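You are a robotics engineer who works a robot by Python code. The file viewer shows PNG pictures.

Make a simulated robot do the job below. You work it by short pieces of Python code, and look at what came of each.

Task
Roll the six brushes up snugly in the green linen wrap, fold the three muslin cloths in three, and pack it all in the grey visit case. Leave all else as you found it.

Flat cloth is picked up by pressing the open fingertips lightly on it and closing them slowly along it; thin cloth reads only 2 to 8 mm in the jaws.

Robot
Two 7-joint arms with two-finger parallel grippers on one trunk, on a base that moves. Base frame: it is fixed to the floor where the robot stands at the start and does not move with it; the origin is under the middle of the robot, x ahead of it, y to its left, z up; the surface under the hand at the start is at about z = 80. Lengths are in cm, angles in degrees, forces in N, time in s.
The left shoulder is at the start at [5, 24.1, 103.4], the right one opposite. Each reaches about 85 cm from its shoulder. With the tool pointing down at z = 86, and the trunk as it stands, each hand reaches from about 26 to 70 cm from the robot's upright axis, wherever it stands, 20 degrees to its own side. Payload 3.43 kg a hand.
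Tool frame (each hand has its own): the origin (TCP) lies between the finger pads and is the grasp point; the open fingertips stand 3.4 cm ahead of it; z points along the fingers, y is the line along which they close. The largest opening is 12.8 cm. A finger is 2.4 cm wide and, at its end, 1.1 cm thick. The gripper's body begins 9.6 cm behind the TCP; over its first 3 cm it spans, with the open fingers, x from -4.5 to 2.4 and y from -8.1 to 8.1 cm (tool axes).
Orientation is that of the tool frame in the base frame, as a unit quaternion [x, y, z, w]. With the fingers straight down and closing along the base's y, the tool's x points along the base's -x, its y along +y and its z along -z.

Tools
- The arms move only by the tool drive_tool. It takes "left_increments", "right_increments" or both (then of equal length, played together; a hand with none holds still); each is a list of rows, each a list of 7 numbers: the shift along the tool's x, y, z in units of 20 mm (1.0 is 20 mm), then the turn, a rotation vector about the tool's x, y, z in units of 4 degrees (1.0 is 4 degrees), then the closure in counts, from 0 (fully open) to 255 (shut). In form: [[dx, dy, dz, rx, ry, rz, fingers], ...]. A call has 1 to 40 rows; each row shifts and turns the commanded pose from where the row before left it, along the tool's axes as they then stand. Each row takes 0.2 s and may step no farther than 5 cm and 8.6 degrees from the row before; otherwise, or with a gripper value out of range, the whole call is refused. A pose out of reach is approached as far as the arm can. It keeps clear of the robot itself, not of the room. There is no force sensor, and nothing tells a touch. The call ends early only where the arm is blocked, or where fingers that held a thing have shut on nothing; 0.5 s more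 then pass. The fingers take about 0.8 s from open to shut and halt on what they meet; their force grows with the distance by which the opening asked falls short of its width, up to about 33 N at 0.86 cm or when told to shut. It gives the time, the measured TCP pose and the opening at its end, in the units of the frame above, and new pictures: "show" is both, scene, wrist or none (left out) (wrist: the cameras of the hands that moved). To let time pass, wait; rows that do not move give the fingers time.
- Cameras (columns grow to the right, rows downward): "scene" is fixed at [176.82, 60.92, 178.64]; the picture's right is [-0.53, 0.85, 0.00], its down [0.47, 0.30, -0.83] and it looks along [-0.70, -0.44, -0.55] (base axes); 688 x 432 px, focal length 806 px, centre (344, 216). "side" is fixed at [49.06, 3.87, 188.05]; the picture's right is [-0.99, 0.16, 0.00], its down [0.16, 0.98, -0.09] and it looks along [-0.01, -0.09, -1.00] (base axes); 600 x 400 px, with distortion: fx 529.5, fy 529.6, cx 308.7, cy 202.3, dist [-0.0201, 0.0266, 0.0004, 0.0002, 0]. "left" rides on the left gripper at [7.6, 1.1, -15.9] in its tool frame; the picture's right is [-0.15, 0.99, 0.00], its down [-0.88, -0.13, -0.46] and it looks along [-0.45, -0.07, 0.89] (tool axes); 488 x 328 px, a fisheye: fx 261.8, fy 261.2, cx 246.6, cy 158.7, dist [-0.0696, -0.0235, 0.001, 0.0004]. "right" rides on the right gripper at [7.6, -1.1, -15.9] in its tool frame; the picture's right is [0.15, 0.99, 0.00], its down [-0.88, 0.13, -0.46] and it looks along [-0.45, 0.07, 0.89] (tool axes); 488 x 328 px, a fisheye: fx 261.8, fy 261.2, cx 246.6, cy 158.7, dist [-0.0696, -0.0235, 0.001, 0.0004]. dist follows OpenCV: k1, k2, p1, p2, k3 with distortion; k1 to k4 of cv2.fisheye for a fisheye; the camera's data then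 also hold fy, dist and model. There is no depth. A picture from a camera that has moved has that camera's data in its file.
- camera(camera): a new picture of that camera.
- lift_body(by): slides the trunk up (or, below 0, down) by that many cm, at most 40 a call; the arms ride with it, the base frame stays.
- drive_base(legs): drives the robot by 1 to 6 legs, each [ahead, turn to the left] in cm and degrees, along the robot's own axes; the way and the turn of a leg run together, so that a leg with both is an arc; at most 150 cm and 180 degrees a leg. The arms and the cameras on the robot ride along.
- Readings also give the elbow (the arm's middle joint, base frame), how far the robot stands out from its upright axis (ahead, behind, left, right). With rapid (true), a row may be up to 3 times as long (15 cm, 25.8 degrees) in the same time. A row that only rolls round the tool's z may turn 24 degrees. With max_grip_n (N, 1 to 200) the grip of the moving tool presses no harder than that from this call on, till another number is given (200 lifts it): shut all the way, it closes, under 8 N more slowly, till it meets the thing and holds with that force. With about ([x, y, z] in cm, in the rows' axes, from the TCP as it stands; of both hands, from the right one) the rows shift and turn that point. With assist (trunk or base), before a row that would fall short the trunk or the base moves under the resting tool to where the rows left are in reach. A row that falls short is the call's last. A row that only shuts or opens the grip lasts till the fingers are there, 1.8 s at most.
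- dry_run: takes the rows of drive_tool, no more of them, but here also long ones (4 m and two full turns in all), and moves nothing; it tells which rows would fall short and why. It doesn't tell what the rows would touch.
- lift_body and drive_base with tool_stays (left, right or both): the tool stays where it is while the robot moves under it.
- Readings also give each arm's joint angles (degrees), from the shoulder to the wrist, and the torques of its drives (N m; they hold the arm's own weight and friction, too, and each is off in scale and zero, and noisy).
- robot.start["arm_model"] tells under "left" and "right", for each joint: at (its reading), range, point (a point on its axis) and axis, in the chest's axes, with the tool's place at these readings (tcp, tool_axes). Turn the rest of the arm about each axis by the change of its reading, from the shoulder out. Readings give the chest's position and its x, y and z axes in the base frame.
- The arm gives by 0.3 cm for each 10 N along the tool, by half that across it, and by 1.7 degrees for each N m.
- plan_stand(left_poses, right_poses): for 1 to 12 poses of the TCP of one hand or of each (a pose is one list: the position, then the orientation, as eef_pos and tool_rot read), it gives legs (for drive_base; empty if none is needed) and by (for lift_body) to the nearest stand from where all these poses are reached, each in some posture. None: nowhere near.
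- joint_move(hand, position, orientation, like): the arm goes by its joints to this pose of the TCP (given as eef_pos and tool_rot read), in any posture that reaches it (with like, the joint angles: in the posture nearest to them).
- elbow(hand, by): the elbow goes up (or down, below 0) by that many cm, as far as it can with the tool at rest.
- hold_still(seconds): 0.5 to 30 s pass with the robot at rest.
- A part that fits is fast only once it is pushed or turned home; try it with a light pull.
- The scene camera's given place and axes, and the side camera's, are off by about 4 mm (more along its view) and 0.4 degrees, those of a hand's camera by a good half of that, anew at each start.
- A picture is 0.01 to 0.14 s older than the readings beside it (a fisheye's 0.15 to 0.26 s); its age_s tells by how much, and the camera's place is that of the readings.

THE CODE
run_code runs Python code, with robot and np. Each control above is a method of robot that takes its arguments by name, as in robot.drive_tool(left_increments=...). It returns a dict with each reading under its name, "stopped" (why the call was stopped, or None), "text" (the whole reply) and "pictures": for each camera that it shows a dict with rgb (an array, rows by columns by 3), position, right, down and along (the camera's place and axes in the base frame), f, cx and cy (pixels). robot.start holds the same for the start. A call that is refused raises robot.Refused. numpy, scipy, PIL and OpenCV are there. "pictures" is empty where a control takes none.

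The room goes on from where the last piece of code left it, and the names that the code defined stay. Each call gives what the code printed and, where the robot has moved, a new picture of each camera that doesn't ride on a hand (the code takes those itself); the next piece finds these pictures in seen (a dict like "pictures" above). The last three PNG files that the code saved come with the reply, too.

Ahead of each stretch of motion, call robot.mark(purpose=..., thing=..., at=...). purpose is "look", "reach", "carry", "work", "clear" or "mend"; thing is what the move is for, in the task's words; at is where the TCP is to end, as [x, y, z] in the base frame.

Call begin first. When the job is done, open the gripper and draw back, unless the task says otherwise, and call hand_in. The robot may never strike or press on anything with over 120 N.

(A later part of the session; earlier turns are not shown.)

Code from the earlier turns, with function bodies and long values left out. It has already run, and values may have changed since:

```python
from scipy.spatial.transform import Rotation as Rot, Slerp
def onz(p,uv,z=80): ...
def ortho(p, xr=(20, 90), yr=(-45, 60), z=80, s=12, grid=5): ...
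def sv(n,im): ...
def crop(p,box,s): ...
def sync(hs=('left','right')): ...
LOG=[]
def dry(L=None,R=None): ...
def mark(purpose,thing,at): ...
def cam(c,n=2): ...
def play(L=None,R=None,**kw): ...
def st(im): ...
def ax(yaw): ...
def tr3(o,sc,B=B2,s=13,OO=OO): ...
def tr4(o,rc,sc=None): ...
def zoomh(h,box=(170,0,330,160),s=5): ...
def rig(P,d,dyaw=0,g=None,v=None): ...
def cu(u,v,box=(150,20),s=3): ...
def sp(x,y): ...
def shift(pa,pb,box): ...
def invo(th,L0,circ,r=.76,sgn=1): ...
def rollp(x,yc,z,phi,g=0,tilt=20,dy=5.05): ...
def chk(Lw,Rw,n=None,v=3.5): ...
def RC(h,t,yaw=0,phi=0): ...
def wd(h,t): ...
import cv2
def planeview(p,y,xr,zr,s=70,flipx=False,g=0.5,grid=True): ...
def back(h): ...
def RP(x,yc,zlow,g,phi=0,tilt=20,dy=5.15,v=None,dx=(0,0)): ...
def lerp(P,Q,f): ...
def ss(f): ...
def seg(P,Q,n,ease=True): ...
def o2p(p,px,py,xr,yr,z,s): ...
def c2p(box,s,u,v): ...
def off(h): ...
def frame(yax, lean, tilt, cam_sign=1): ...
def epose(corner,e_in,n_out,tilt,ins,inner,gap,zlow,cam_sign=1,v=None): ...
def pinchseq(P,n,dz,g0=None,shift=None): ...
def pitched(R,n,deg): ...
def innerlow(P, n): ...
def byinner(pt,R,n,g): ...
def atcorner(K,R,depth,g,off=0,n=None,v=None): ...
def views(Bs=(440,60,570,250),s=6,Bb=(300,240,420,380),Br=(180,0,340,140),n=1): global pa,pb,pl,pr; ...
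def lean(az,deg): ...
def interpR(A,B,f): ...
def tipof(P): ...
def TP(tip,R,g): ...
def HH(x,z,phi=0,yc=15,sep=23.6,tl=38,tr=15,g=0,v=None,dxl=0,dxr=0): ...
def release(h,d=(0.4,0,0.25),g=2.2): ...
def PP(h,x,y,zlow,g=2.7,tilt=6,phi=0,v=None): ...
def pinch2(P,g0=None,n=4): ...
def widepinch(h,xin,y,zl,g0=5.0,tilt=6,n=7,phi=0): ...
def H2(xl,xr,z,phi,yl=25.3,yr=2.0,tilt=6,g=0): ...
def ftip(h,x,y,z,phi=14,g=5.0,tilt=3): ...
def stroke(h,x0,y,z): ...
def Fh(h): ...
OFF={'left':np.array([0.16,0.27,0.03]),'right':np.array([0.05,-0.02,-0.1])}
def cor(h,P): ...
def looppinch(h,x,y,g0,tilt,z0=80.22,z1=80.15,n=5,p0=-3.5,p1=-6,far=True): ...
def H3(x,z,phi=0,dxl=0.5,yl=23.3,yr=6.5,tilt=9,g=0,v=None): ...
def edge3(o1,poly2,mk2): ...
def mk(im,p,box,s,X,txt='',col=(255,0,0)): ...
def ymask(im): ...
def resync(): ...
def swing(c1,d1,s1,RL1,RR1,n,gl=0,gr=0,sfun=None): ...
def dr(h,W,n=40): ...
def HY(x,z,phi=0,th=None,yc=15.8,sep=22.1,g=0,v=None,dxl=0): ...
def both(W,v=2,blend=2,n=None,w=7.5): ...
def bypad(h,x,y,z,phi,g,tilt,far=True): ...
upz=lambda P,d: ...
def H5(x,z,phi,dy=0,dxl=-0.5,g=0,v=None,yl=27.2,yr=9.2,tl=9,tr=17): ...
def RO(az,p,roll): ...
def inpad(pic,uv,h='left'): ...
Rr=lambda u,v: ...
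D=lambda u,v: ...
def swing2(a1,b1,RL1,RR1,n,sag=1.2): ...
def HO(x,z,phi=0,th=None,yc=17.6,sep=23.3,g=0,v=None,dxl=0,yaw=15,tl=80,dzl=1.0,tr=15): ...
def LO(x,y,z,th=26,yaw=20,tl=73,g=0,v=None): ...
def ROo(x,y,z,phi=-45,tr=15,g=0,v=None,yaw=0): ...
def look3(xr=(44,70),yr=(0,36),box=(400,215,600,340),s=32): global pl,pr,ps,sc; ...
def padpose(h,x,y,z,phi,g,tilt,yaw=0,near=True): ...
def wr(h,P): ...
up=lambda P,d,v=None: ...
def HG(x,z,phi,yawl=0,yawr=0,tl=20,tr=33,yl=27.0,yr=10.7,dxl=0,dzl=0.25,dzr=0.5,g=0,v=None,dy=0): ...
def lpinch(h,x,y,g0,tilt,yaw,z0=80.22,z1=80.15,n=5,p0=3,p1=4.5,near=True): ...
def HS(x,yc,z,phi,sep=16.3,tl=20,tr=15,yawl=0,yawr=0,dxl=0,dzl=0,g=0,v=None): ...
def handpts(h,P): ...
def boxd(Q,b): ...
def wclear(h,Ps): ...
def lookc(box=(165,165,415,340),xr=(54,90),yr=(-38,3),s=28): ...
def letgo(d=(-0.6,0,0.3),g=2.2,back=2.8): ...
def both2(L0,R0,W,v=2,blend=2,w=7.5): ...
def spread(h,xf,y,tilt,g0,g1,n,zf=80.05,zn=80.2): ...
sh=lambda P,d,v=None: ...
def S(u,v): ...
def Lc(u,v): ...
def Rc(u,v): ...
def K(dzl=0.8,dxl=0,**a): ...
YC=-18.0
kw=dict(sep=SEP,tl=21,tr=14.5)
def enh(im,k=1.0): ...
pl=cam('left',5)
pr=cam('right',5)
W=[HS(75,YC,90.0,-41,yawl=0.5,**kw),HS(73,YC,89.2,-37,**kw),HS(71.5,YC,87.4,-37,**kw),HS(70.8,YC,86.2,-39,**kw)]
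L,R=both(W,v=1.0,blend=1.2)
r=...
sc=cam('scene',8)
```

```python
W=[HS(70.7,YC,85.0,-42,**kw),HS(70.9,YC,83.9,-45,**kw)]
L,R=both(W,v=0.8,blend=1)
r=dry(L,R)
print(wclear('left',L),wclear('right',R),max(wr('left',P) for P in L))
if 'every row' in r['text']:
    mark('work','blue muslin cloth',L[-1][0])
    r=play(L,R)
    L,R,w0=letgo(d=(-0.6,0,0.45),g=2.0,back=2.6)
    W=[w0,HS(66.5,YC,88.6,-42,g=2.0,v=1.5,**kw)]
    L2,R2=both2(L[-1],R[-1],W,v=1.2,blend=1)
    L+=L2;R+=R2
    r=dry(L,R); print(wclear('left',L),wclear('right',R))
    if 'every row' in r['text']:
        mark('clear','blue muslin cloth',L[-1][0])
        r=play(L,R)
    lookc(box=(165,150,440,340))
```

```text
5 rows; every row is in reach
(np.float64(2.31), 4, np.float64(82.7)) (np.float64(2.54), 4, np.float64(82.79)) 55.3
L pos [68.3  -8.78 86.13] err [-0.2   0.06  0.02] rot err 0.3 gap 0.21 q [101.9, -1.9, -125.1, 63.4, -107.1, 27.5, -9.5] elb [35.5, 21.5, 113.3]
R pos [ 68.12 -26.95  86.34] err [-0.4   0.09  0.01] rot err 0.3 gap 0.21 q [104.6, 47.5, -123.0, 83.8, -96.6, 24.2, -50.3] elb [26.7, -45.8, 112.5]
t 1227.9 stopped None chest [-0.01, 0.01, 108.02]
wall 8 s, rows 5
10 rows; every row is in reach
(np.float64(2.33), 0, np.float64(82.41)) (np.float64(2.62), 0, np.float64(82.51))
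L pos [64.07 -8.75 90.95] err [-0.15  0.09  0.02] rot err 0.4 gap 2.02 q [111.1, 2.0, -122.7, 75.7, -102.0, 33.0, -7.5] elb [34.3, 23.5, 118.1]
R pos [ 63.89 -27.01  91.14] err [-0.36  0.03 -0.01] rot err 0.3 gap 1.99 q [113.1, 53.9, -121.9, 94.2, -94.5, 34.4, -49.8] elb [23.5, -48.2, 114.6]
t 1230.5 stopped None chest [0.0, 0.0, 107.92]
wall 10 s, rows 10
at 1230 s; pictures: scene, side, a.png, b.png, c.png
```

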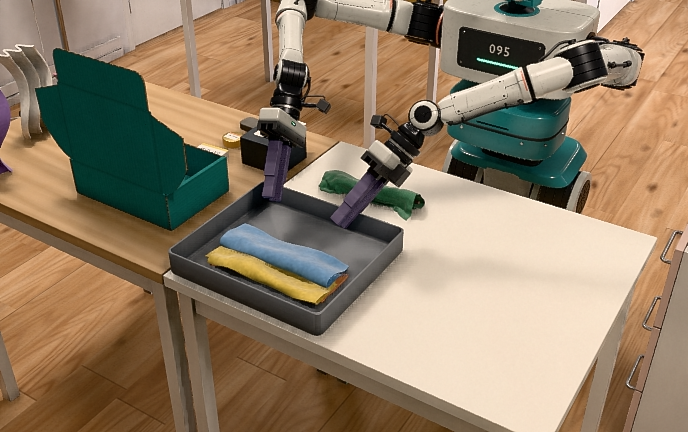

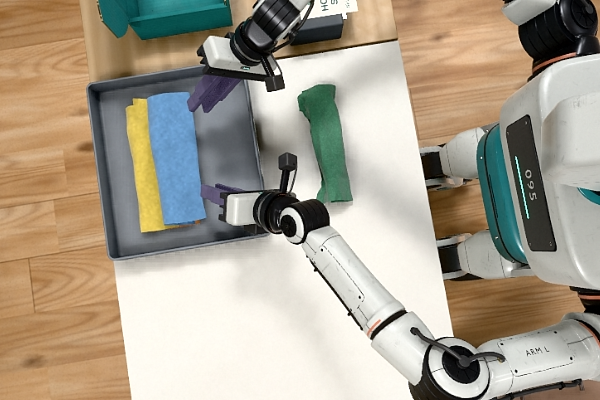

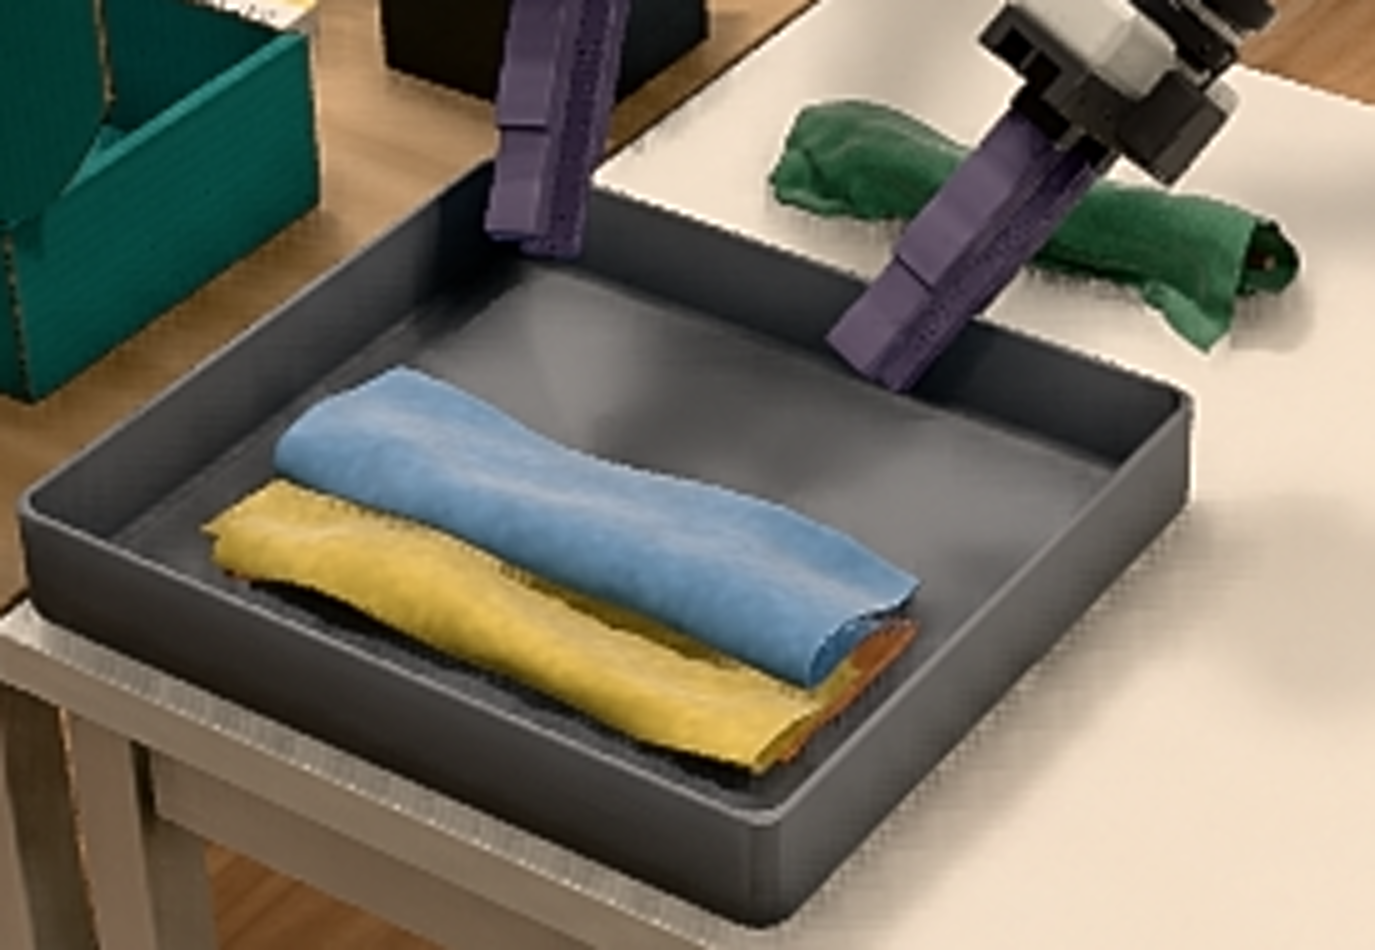

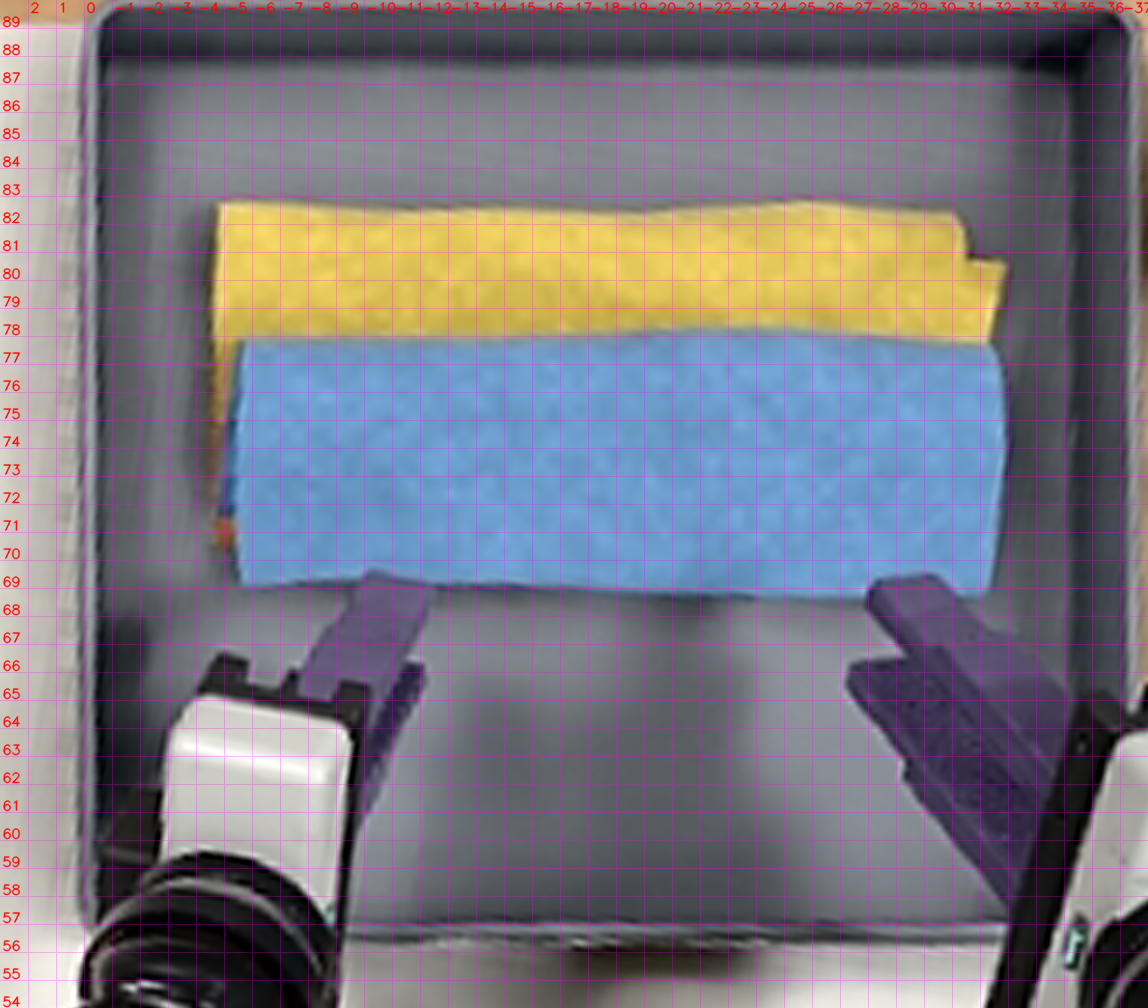

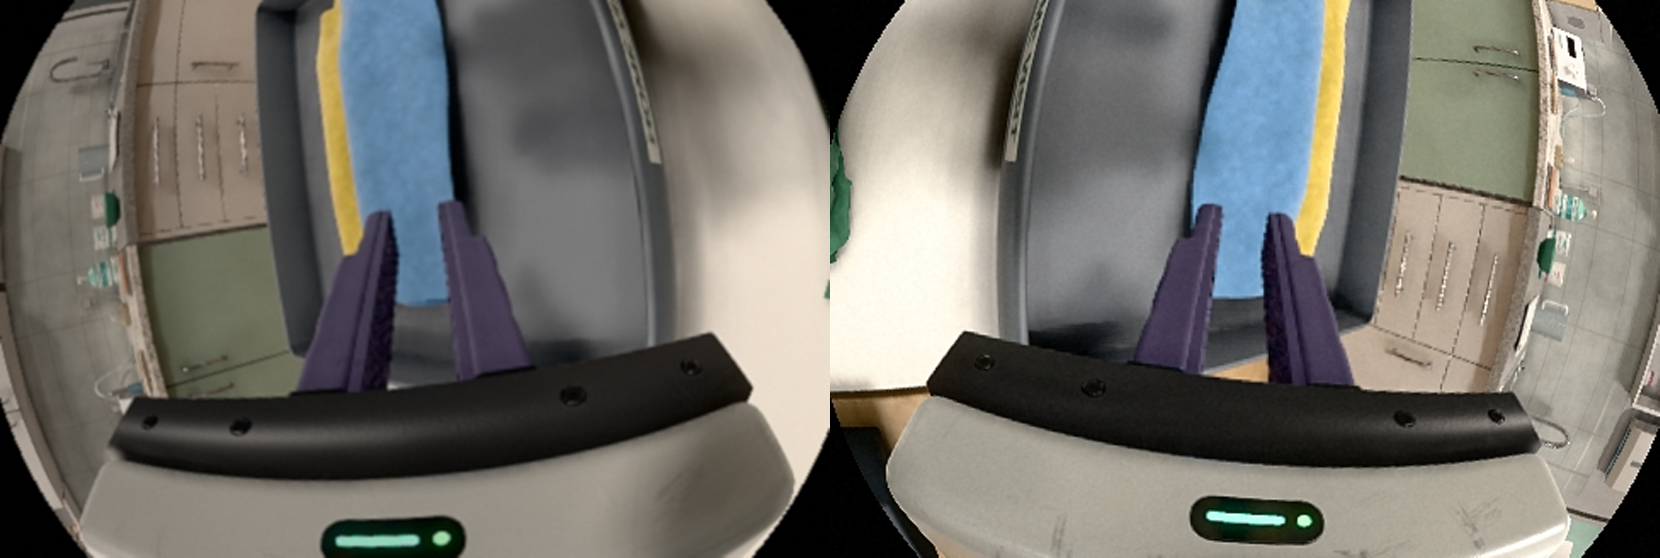

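```python
ps=cam('side',8); sc=cam('scene',8)
sv('a.png',enh(ortho(ps,xr=(34,52),yr=(-32,0),z=82,s=40,grid=1)))
sv('b.png',enh(crop(sc,(310,160,435,228),11)))
sv('c.png',enh(crop(sc,(195,210,365,320),8)))
print(OFF)
```

```text
{'left': array([0.16, 0.27, 0.03]), 'right': array([ 0.05, -0.02, -0.1 ])}
at 1230 s; pictures: a.png, b.png, c.png
```

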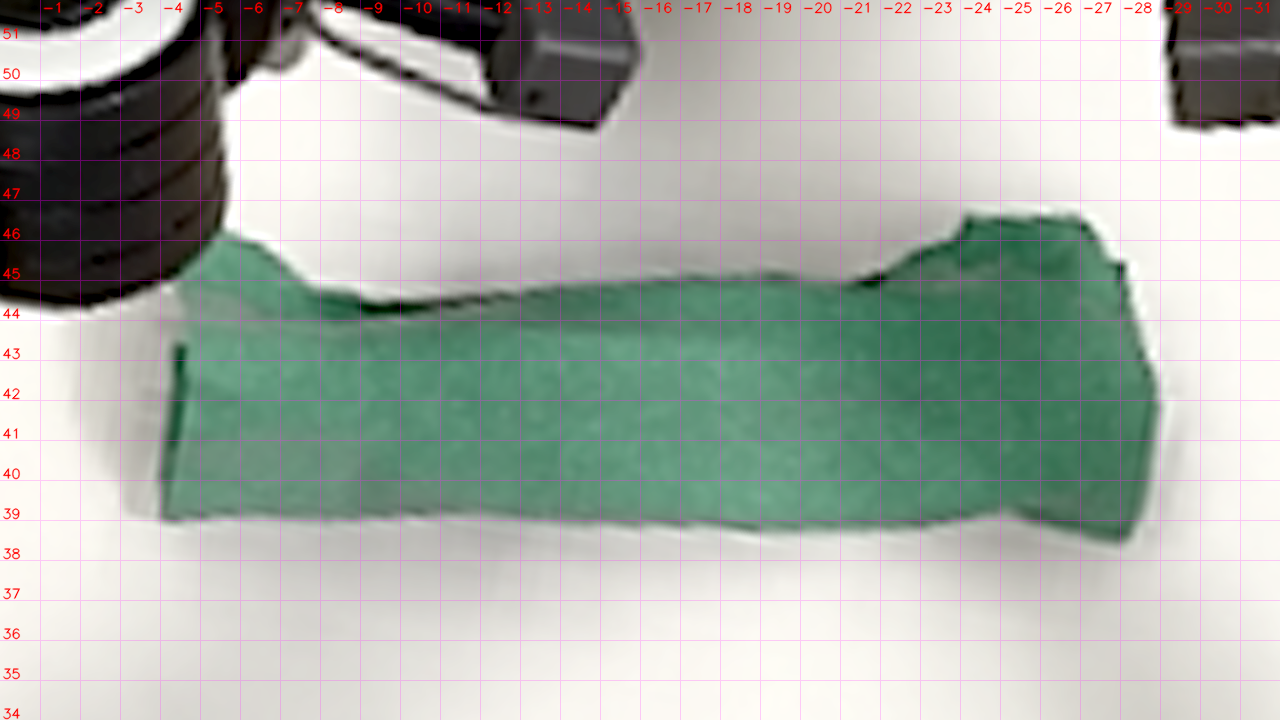

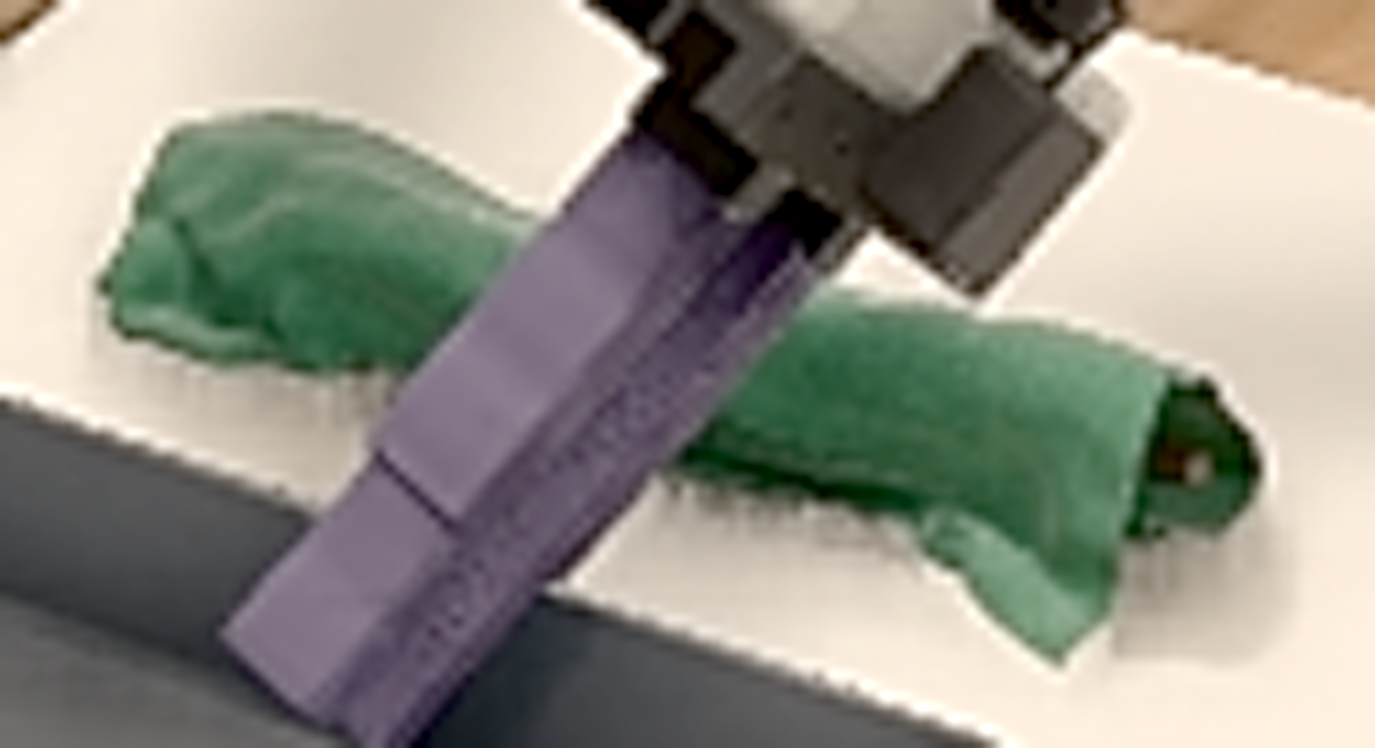

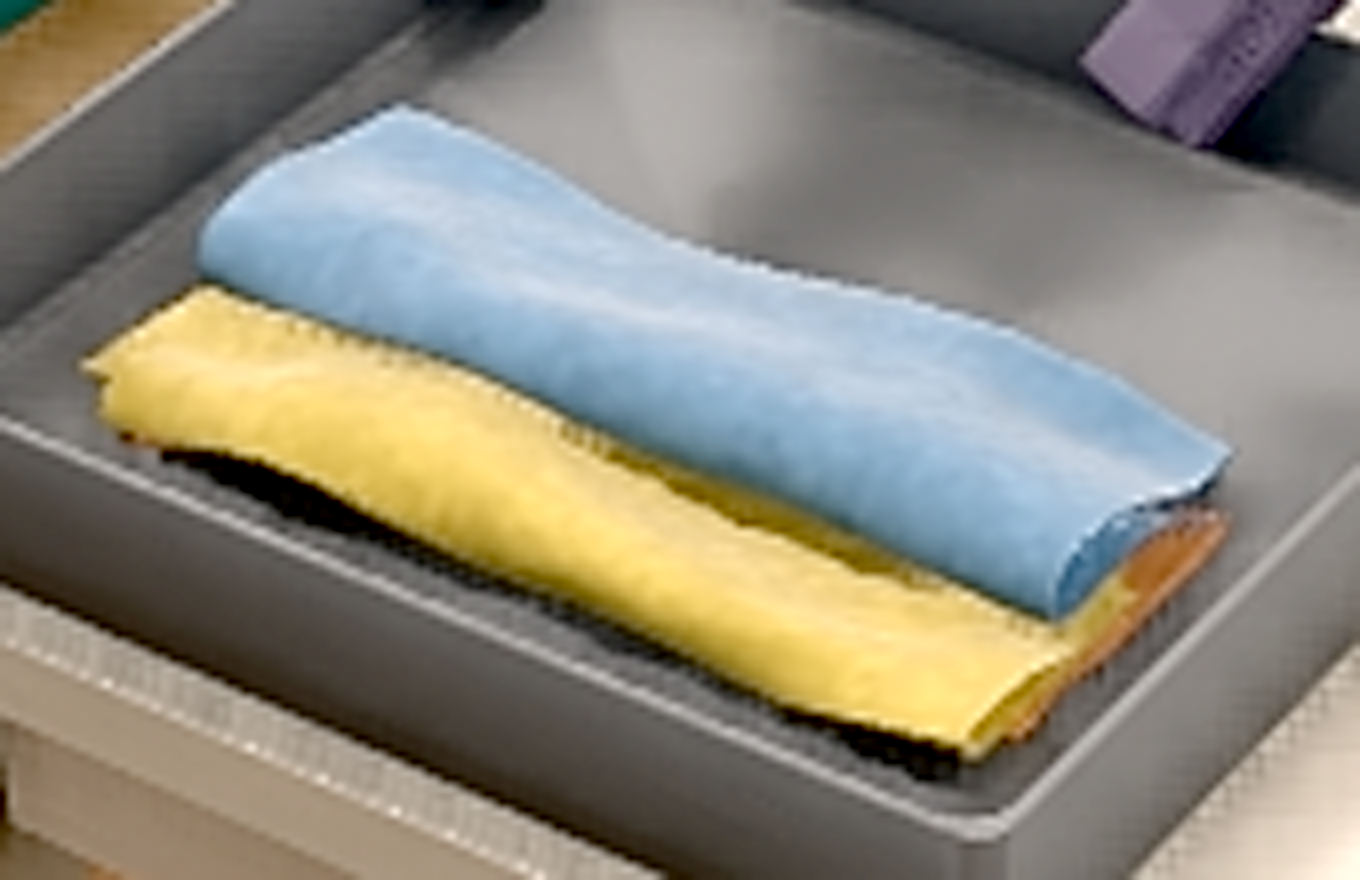

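```python
print(len(LOG)); print(LOG[-1][:1500])
```

```text
364
time_s: 1230.5
left_eef_pos: [64.07, -8.75, 90.95]
left_tool_rot: [-0.604, 0.695, -0.37, 0.126]
left_finger_gap: 2.02
left_joint angles: [111.1, 2.0, -122.7, 75.7, -102.0, 33.0, -7.5]
left_joint torques: [15.33, 3.28, 5.66, -2.81, -0.4, -0.36, -0.03]
left_elbow: [34.3, 23.5, 118.1]
right_eef_pos: [63.89, -27.01, 91.14]
right_tool_rot: [0.624, 0.685, 0.336, 0.167]
right_finger_gap: 1.99
right_joint angles: [113.1, 53.9, -121.9, 94.2, -94.5, 34.4, -49.8]
right_joint torques: [13.47, -1.99, 7.56, -2.1, -0.25, -0.69, 0.04]
right_elbow: [23.5, -48.2, 114.6]
left joints allow a turn about the tool's z of: [160.0, -220.0]
right joints allow a turn about the tool's z of: [220.0, -120.0]
trunk travel left (down, up): [-25.1, 15.0]
robot x, y, heading: [-0.2, -0.03, 0.1]
stands out: [68.0, 28.0, 30.0, 55.0]
chest position: [0.0, 0.0, 107.92]
chest axes: [[1.0, 0.0, 0.0], [0.0, 1.0, 0.0], [0.0, 0.0, 1.0]]
at 1230 s; pictures: none, as the robot has not moved
```

```python
import re,json
def fld(t,k):
    m=re.search(k+r': (.*)',t); return json.loads(m.group(1)) if m else None
for i,t in enumerate(LOG):
    lp,rp=fld(t,'left_eef_pos'),fld(t,'right_eef_pos')
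    if lp and rp and lp[1]<-3 and abs(lp[1]-rp[1])<15.5 and lp[0]<56 and lp[2]<95:
        zl=Rot.from_quat(fld(t,'left_tool_rot')).as_matrix()[:,2]
        print(i,fld(t,'time_s'),lp,rp,fld(t,'left_finger_gap'),fld(t,'right_finger_gap'),'pitch %.0f'%np.degrees(np.arctan2(-zl[0],-zl[2])))
```

```text
83 237.0 [51.5, -9.09, 85.52] [51.52, -22.52, 85.3] 2.65 2.52 pitch 15
85 252.9 [39.68, -9.3, 83.82] [39.67, -19.88, 83.86] 8.63 8.59 pitch -0
86 256.0 [42.19, -9.29, 83.8] [42.25, -19.86, 83.94] 3.32 3.3 pitch 0
89 269.5 [44.83, -7.64, 83.84] [42.24, -19.87, 83.95] 11.09 3.91 pitch 3
90 271.2 [47.3, -8.19, 83.8] [42.51, -19.83, 84.28] 10.94 4.41 pitch 2
91 273.7 [42.85, -9.88, 83.8] [42.53, -19.84, 84.27] 6.15 4.41 pitch -0
92 275.0 [43.7, -9.93, 83.83] [43.28, -19.86, 83.95] 3.76 3.82 pitch -0
96 288.6 [43.67, -9.86, 83.81] [43.85, -23.02, 83.75] 3.42 3.97 pitch 0
97 290.1 [43.63, -9.81, 83.79] [43.83, -23.0, 83.76] 2.65 3.93 pitch 0
256 805.8 [41.72, -9.85, 83.92] [41.9, -22.53, 83.9] 3.74 3.7 pitch 0
at 1230 s; pictures: none, as the robot has not moved
```

```python
for i in list(range(80,100))+list(range(252,266)):
    t=LOG[i]
    lp,rp=fld(t,'left_eef_pos'),fld(t,'right_eef_pos')
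    zl=Rot.from_quat(fld(t,'left_tool_rot')).as_matrix()[:,2]
    print(i,fld(t,'time_s'),lp,rp,fld(t,'left_finger_gap'),fld(t,'right_finger_gap'),'pitch %.0f'%np.degrees(np.arctan2(-zl[0],-zl[2])), t[:90] if not t.startswith('time') else '')
import os,glob
print([ (f,int(os.path.getmtime(f))%100000) for f in sorted(glob.glob('*'),key=os.path.getmtime)][-30:])
```

```text
80 229.9 [42.82, 10.34, 83.96] [42.63, -3.1, 83.88] 3.46 3.19 pitch 0 
81 230.5 [42.81, 10.34, 83.97] [42.6, -3.1, 83.9] 3.44 2.98 pitch 0 
82 232.7 [44.61, 4.38, 88.32] [44.52, -9.08, 88.42] 2.69 2.67 pitch 18 
83 237.0 [51.5, -9.09, 85.52] [51.52, -22.52, 85.3] 2.65 2.52 pitch 15 
84 248.2 [49.05, 4.33, 87.96] [48.01, -34.06, 92.31] 4.87 4.89 pitch -0 
85 252.9 [39.68, -9.3, 83.82] [39.67, -19.88, 83.86] 8.63 8.59 pitch -0 
86 256.0 [42.19, -9.29, 83.8] [42.25, -19.86, 83.94] 3.32 3.3 pitch 0 
87 260.1 [43.66, 2.4, 84.9] [42.25, -19.88, 83.93] 4.41 3.91 pitch -0 
88 264.4 [45.57, 1.7, 85.34] [42.25, -19.88, 83.93] 6.72 3.91 pitch -0 
89 269.5 [44.83, -7.64, 83.84] [42.24, -19.87, 83.95] 11.09 3.91 pitch 3 
90 271.2 [47.3, -8.19, 83.8] [42.51, -19.83, 84.28] 10.94 4.41 pitch 2 
91 273.7 [42.85, -9.88, 83.8] [42.53, -19.84, 84.27] 6.15 4.41 pitch -0 
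92 275.0 [43.7, -9.93, 83.83] [43.28, -19.86, 83.95] 3.76 3.82 pitch -0 
93 277.7 [43.78, -9.86, 83.88] [41.73, -28.63, 89.24] 3.53 10.84 pitch -0 
94 280.1 [43.79, -9.86, 83.88] [45.55, -34.7, 86.64] 3.51 5.12 pitch -0 
95 283.3 [43.75, -9.85, 83.83] [39.85, -26.68, 85.27] 3.46 12.24 pitch 0 
96 288.6 [43.67, -9.86, 83.81] [43.85, -23.02, 83.75] 3.42 3.97 pitch 0 
97 290.1 [43.63, -9.81, 83.79] [43.83, -23.0, 83.76] 2.65 3.93 pitch 0 
98 303.6 [43.22, 7.19, 83.94] [43.7, -5.97, 83.89] 2.65 3.89 pitch 0 
99 311.3 [45.01, 18.26, 90.68] [43.0, -19.11, 89.59] 4.18 4.6 pitch 0 
252 788.9 [40.92, 6.35, 83.87] [40.87, -6.03, 83.83] 5.92 5.94 pitch -0 
253 793.7 [40.99, 18.72, 86.95] [41.01, -18.76, 86.95] 2.62 2.65 pitch 0 
254 795.6 [41.49, 18.46, 85.43] [41.18, -18.0, 85.33] 5.12 4.35 pitch 0 
255 800.1 [41.04, 6.37, 83.93] [41.01, -6.26, 83.92] 7.62 7.35 pitch 0 
256 805.8 [41.72, -9.85, 83.92] [41.9, -22.53, 83.9] 3.74 3.7 pitch 0 
257 810.8 [58.53, 21.53, 91.4] [41.94, -15.97, 98.78] 4.14 5.98 pitch -8 
258 815.3 [64.6, 21.84, 83.68] [41.94, -15.97, 98.77] 2.62 5.98 pitch -22 
259 816.8 [65.52, 22.39, 83.54] [41.92, -15.97, 98.78] 0.0 5.98 pitch -22 
260 818.0 [66.61, 23.01, 83.47] [41.92, -15.96, 98.8] 2.1 5.98 pitch -19 
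261 819.4 [66.01, 22.64, 83.51] [41.92, -15.97, 98.78] 0.0 5.98 pitch -17 
262 821.8 [59.38, 20.31, 84.17] [41.94, -15.96, 98.78] 1.99 5.98 pitch -27 
263 822.8 [59.47, 20.35, 84.15] [41.94, -15.96, 98.77] 0.19 5.98 pitch -27 
264 826.0 [42.9, 18.19, 120.26] [41.99, -11.24, 97.23] 0.19 5.98 pitch -0 
265 839.6 [37.24, 20.26, 120.2] [39.13, 2.66, 96.03] 0.19 4.2 pitch -11 
[('now.json', 0), ('printed.txt', 49552), ('pics', 26312), ('a.png', 26313), ('b.png', 26313), ('c.png', 26313)]
at 1230 s; pictures: none, as the robot has not moved
```

```python
for i in range(60,256):
    t=LOG[i]
    lp,rp=fld(t,'left_eef_pos'),fld(t,'right_eef_pos')
    gl,gr=fld(t,'left_finger_gap'),fld(t,'right_finger_gap')
    if abs(lp[1]-rp[1])<16 and (1.4<gl<4.3 or 1.4<gr<4.3):
        zl=Rot.from_quat(fld(t,'left_tool_rot')).as_matrix()[:,2]
        print(i,fld(t,'time_s'),lp,rp,gl,gr,'pitch %.0f'%np.degrees(np.arctan2(-zl[0],-zl[2])), t[:60] if not t.startswith('time') else '')
```

```text
64 188.1 [42.25, 9.62, 83.91] [42.07, -3.67, 83.83] 3.57 4.2 pitch 0 
65 189.8 [42.25, 9.63, 83.9] [42.97, -3.72, 86.0] 3.55 6.61 pitch 0 
66 193.4 [42.26, 9.63, 83.9] [43.66, -3.01, 83.89] 3.55 8.4 pitch 0 
69 200.2 [42.26, 9.63, 83.91] [42.09, -4.79, 83.74] 3.55 7.52 pitch 0 
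70 202.8 [42.25, 9.64, 83.91] [42.08, -4.8, 83.82] 3.65 3.84 pitch 0 
73 213.7 [42.23, 10.35, 83.84] [42.11, -4.82, 83.77] 6.15 3.59 pitch 0 
74 215.4 [42.79, 10.34, 83.9] [42.13, -4.82, 83.79] 3.55 3.42 pitch 0 
75 217.4 [42.8, 10.34, 83.95] [42.7, -3.47, 87.45] 3.49 8.61 pitch 0 
76 220.7 [42.8, 10.34, 83.95] [43.89, 0.5, 83.8] 3.49 9.62 pitch 0 
79 229.0 [42.8, 10.33, 83.96] [42.01, -3.07, 83.87] 3.49 5.67 pitch 0 
80 229.9 [42.82, 10.34, 83.96] [42.63, -3.1, 83.88] 3.46 3.19 pitch 0 
81 230.5 [42.81, 10.34, 83.97] [42.6, -3.1, 83.9] 3.44 2.98 pitch 0 
82 232.7 [44.61, 4.38, 88.32] [44.52, -9.08, 88.42] 2.69 2.67 pitch 18 
83 237.0 [51.5, -9.09, 85.52] [51.52, -22.52, 85.3] 2.65 2.52 pitch 15 
86 256.0 [42.19, -9.29, 83.8] [42.25, -19.86, 83.94] 3.32 3.3 pitch 0 
89 269.5 [44.83, -7.64, 83.84] [42.24, -19.87, 83.95] 11.09 3.91 pitch 3 
92 275.0 [43.7, -9.93, 83.83] [43.28, -19.86, 83.95] 3.76 3.82 pitch -0 
96 288.6 [43.67, -9.86, 83.81] [43.85, -23.02, 83.75] 3.42 3.97 pitch 0 
97 290.1 [43.63, -9.81, 83.79] [43.83, -23.0, 83.76] 2.65 3.93 pitch 0 
98 303.6 [43.22, 7.19, 83.94] [43.7, -5.97, 83.89] 2.65 3.89 pitch 0 
108 334.1 [29.85, 11.93, 84.74] [41.12, 0.74, 84.15] 1.89 7.31 pitch 0 
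109 337.0 [29.84, 11.93, 84.74] [42.36, 0.71, 84.14] 1.89 3.72 pitch 0 
110 339.5 [29.84, 11.93, 84.74] [36.07, -0.3, 84.23] 1.89 3.72 pitch 0 
111 343.3 [29.84, 11.93, 84.74] [43.18, -1.7, 86.28] 1.89 0.0 pitch 0 
112 345.6 [35.67, 11.88, 88.82] [43.18, -1.69, 86.29] 1.89 0.0 pitch -0 
113 347.6 [34.08, 11.89, 85.66] [39.94, -1.21, 84.27] 1.89 0.0 pitch -1 
114 350.1 [30.7, 11.87, 85.7] [36.4, -1.17, 84.27] 1.89 0.0 pitch -1 
115 351.6 [30.08, 11.92, 85.53] [35.07, -1.25, 84.27] 1.89 0.0 pitch -1 
120 367.7 [30.3, 11.16, 85.41] [31.69, -3.88, 84.0] 1.26 3.78 pitch -0 
121 371.3 [28.69, 10.52, 85.4] [31.69, -3.87, 84.0] 2.56 3.78 pitch -0 
124 382.1 [27.68, 11.41, 83.93] [31.58, -3.5, 88.63] 1.89 6.07 pitch -0 
127 396.0 [31.95, 11.13, 87.36] [35.27, -1.77, 84.07] 2.08 5.25 pitch -0 
128 398.3 [29.57, 11.76, 87.56] [35.12, -3.04, 90.62] 1.89 5.61 pitch -0 
134 408.2 [27.12, 5.81, 85.8] [27.09, -4.92, 85.88] 2.5 2.42 pitch 2 
138 417.2 [43.89, 6.07, 85.34] [43.45, -4.73, 89.04] 0.17 3.3 pitch 37 
140 422.1 [43.88, 6.08, 85.34] [38.38, -4.7, 84.15] 0.17 3.72 pitch 37 
141 425.8 [43.2, 6.14, 89.12] [38.38, -4.72, 84.16] 3.53 3.7 pitch 18 
142 433.8 [38.63, 6.61, 84.14] [38.36, -4.71, 84.2] 3.74 3.67 pitch 1 
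143 440.8 [38.59, 6.6, 84.46] [38.58, -4.69, 84.42] 3.72 3.65 pitch 66 
144 451.8 [34.12, 6.21, 89.48] [38.58, -4.68, 84.44] 3.91 3.65 pitch -22 
145 458.6 [36.77, 6.29, 85.33] [39.2, -4.78, 84.32] 3.09 3.67 pitch -25 
146 467.7 [38.91, 6.19, 84.54] [38.93, -5.7, 89.17] 2.94 4.26 pitch 0 
147 472.2 [39.14, 6.28, 84.72] [39.36, -5.59, 85.04] 2.94 2.48 pitch -0 
148 485.3 [40.05, 6.21, 85.53] [40.03, -5.63, 85.54] 2.94 2.42 pitch 18 
149 491.5 [38.6, 6.22, 84.23] [38.45, -5.64, 84.2] 2.94 2.39 pitch 68 
150 499.7 [34.4, 6.01, 89.13] [38.44, -5.63, 84.21] 6.05 2.39 pitch -21 
151 509.7 [35.86, 6.07, 84.43] [38.48, -5.61, 84.16] 5.27 2.42 pitch -15 
152 512.2 [36.41, 6.08, 84.29] [38.48, -5.64, 84.19] 3.93 2.42 pitch -15 
153 514.5 [36.49, 6.09, 84.41] [38.47, -5.66, 84.21] 3.44 2.46 pitch -15 
154 522.4 [36.85, 5.71, 84.11] [35.45, -5.69, 88.49] 3.11 7.41 pitch -10 
155 535.6 [36.92, 6.06, 83.96] [36.78, -5.42, 84.05] 3.61 3.84 pitch -7 
156 543.0 [36.89, 6.05, 83.97] [40.7, -4.6, 84.27] 3.59 0.0 pitch -7 
158 553.0 [40.64, 6.5, 84.34] [41.26, -4.6, 83.9] 0.0 2.46 pitch 12 
160 567.0 [43.23, 6.42, 83.93] [41.02, -4.58, 84.49] 6.4 2.02 pitch 4 
163 574.2 [41.99, 6.47, 89.62] [41.98, -4.56, 89.78] 2.96 3.04 pitch 20 
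174 597.9 [39.51, -1.86, 83.68] [30.71, -14.15, 84.42] 4.72 1.68 pitch -3 
175 599.1 [39.39, -1.92, 83.81] [30.72, -14.15, 84.42] 3.67 1.68 pitch -3 
176 603.7 [38.77, -1.73, 83.95] [30.72, -14.15, 84.42] 3.65 1.68 pitch -0 
177 605.0 [38.8, -2.11, 83.84] [30.72, -14.16, 84.42] 3.65 1.68 pitch -0 
178 605.8 [38.8, -2.1, 83.84] [30.72, -14.15, 84.42] 4.56 1.68 pitch -0 
187 620.0 [29.26, 7.44, 86.95] [29.4, -6.95, 87.17] 2.94 2.94 pitch 0 
188 621.3 [28.29, 8.15, 83.69] [28.9, -6.99, 83.74] 2.44 2.94 pitch -0 
192 629.8 [43.7, 8.13, 84.97] [43.52, -7.11, 84.9] 0.17 1.47 pitch 47 
193 632.5 [43.63, 8.13, 84.99] [42.96, -6.12, 85.08] 0.17 1.49 pitch 47 
194 633.8 [43.71, 8.14, 85.0] [46.71, -6.91, 86.66] 0.17 2.44 pitch 47 
195 634.7 [43.74, 8.14, 85.06] [46.68, -6.93, 86.63] 1.47 2.44 pitch 47 
196 638.0 [45.46, 3.25, 83.93] [50.93, -6.9, 84.89] 2.35 2.44 pitch 8 
197 639.0 [44.77, 3.2, 83.93] [50.92, -6.89, 84.89] 3.89 2.44 pitch 5 
212 667.7 [37.22, 0.29, 87.33] [28.56, -8.53, 86.62] 5.35 2.54 pitch -1 
220 690.9 [36.92, 6.14, 84.0] [36.23, -7.53, 85.3] 6.4 1.89 pitch 0 
222 695.1 [36.92, 6.14, 84.0] [40.58, -9.18, 84.05] 6.43 2.69 pitch 0 
223 696.2 [36.93, 6.14, 84.01] [39.79, -9.18, 84.02] 6.43 2.04 pitch -0 
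224 699.1 [36.41, 5.65, 83.99] [37.66, -10.01, 85.63] 4.89 2.02 pitch 0 
225 700.7 [36.36, 5.63, 83.99] [37.53, -10.05, 85.2] 4.89 2.52 pitch -0 
226 704.4 [36.39, 5.64, 83.97] [37.03, -6.77, 85.21] 4.89 3.07 pitch -0 
227 706.7 [36.38, 5.63, 83.96] [28.27, -6.37, 85.2] 4.89 2.75 pitch -0 
228 707.7 [36.36, 5.63, 83.97] [28.21, -6.71, 83.69] 4.89 2.73 pitch -0 
233 720.9 [41.67, 5.61, 83.96] [50.43, -6.71, 84.17] 4.89 2.5 pitch -0 
234 721.5 [41.65, 5.61, 83.97] [50.43, -6.71, 83.65] 4.89 2.5 pitch -0 
239 742.6 [39.07, 7.21, 86.33] [28.43, -6.74, 84.57] 0.15 2.44 pitch -22 
240 743.2 [39.05, 7.21, 86.34] [28.4, -6.76, 83.69] 0.15 2.44 pitch -22 
242 747.2 [27.97, 7.1, 84.55] [29.44, -6.7, 83.69] 2.54 0.19 pitch 0 
246 761.4 [41.4, 6.21, 83.96] [41.39, -5.93, 84.0] 5.02 4.09 pitch -3 
247 763.3 [41.36, 6.36, 84.26] [41.43, -6.08, 84.2] 3.97 4.01 pitch -2 
248 767.7 [42.56, 6.34, 87.15] [42.76, -6.08, 87.13] 1.99 2.16 pitch 22 
250 776.4 [40.72, 6.38, 83.8] [40.63, -6.03, 83.81] 3.91 3.95 pitch 0 
251 779.1 [40.74, 6.35, 85.26] [40.63, -6.06, 85.22] 3.91 3.95 pitch 0 
at 1230 s; pictures: none, as the robot has not moved
```

```python
sync()
def RC(x,yc,zlow,g,phi=0,v=None,dx=(0,0),tilt=20,dy=5.15):
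    a,b=RP(x,yc,zlow,g,phi,tilt=tilt,dy=dy,dx=dx)
    a=cor('left',a); b=cor('right',b)
    return (a+(v,),b+(v,)) if v else (a,b)
X0,Y0=41.9,-16.3
DX=(-0.12,0.15)
W=[RC(59,-17.4,91.2,3.5,-30,tilt=18.5,dy=7.2),RC(48,-16.6,91.0,7.0,-10,dy=5.6),RC(42.4,Y0,87.6,8.4,-1,dx=DX),RC(X0,Y0,84.5,8.4,0,v=1.6,dx=DX)]
LA,RA=both(W,v=3.0,blend=2)
r=dry(LA,RA); print(wclear('left',LA),wclear('right',RA))
def hgap(L,R):
    from scipy.spatial import cKDTree
    return round(min(cKDTree(handpts('left',a)).query(handpts('right',b))[0].min() for a,b in zip(L,R)),2)
print('hand gap',hgap(LA,RA))
HOP=[(42.7,83.0,-0.5,0),(45.0,87.1,-2,0.1),(49.0,89.7,-4,0.3),(53.8,90.4,-6,0.55),(58.4,89.4,-8,0.8),(61.1,85.7,-10,1.0),(62.8,83.1,-11,1.0),(63.4,82.4,-11,1.0)]
def hop(g,HOP=HOP):
    L=[];R=[]
    for i,(x,z,ph,dy) in enumerate(HOP):
        f=1-min(1,(i+1)/5)
        a,b=RC(x,Y0+dy,z,2.6,ph,dx=(DX[0]*f,DX[1]*f))
        L.append((a[0],a[1],g));R.append((b[0],b[1],g))
    return L,R
LH,RH=hop(0)
S=RC(X0,Y0,80.15,2.6,0,dx=DX)
print([round(float(np.linalg.norm(b[0]-a[0])),2) for a,b in zip([S[0]]+LH,LH)],[wr('left',P) for P in LH],[wr('right',P) for P in RH])
L26,R26=hop(3.0); print(wclear('left',L26),wclear('right',R26))
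for g in (5,6,6.5,7):
    print(g,wclear('left',[(LH[-1][0],LH[-1][1],g)]),wclear('right',[(RH[-1][0],RH[-1][1],g)]))
r=dry(LA+[S[0]]+LH,RA+[S[1]]+RH)
```

```text
13 rows; every row is in reach
(np.float64(5.21), 2, np.float64(84.48)) (np.float64(5.18), 2, np.float64(84.48))
hand gap 4.51
[2.98, 4.73, 4.75, 4.78, 4.62, 4.47, 3.05, 0.92] [45.6, 47.1, 50.0, 53.3, 56.3, 57.5, 58.5, 59.1] [38.1, 40.0, 43.4, 47.3, 50.7, 52.1, 53.2, 53.8]
(np.float64(1.77), 5, np.float64(82.35)) (np.float64(1.77), 5, np.float64(82.35))
5 (np.float64(2.12), 0, np.float64(82.15)) (np.float64(2.12), 0, np.float64(82.15))
6 (np.float64(1.62), 0, np.float64(82.06)) (np.float64(1.62), 0, np.float64(82.06))
6.5 (np.float64(1.37), 0, np.float64(82.01)) (np.float64(1.37), 0, np.float64(82.01))
7 (np.float64(1.13), 0, np.float64(81.96)) (np.float64(1.13), 0, np.float64(81.96))
22 rows; every row is in reach
at 1230 s; pictures: scene, side
```

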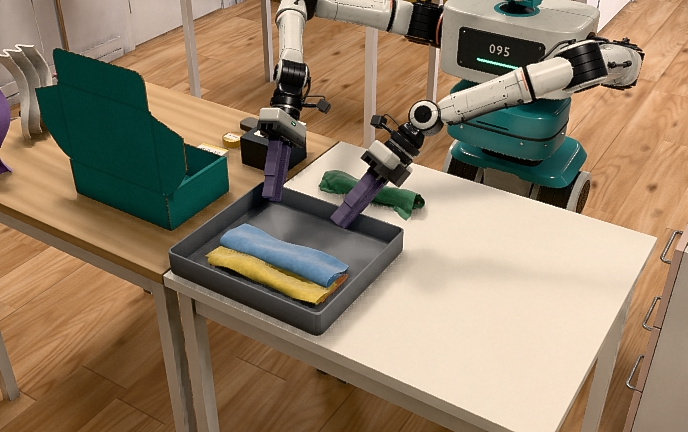

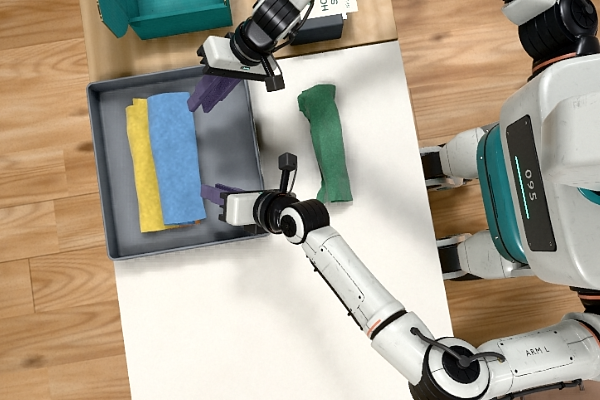

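```python
mark('reach','green linen wrap with the six brushes',LA[-1][0])
r=play(LA,RA)
look3(xr=(32,54),yr=(-34,2),box=(290,130,460,245),s=32)
```

```text
L pos [ 41.62 -10.21  88.02] err [-0.    0.05 -0.06] rot err 0.5 gap 8.29 q [110.1, 6.6, -109.2, 92.3, -65.5, 54.2, -12.9] elb [34.4, 25.81, 118.1]
R pos [ 42.   -22.57  88.19] err [ 0.    0.02 -0.02] rot err 0.5 gap 8.29 q [119.0, 61.2, -121.2, 111.9, -64.8, 66.2, -48.1] elb [19.9, -50.5, 115.1]
t 1233.6 stopped None chest [0.0, 0.0, 108.07]
wall 3 s, rows 13
at 1234 s; pictures: scene, side, a.png, b.png, c.png
```

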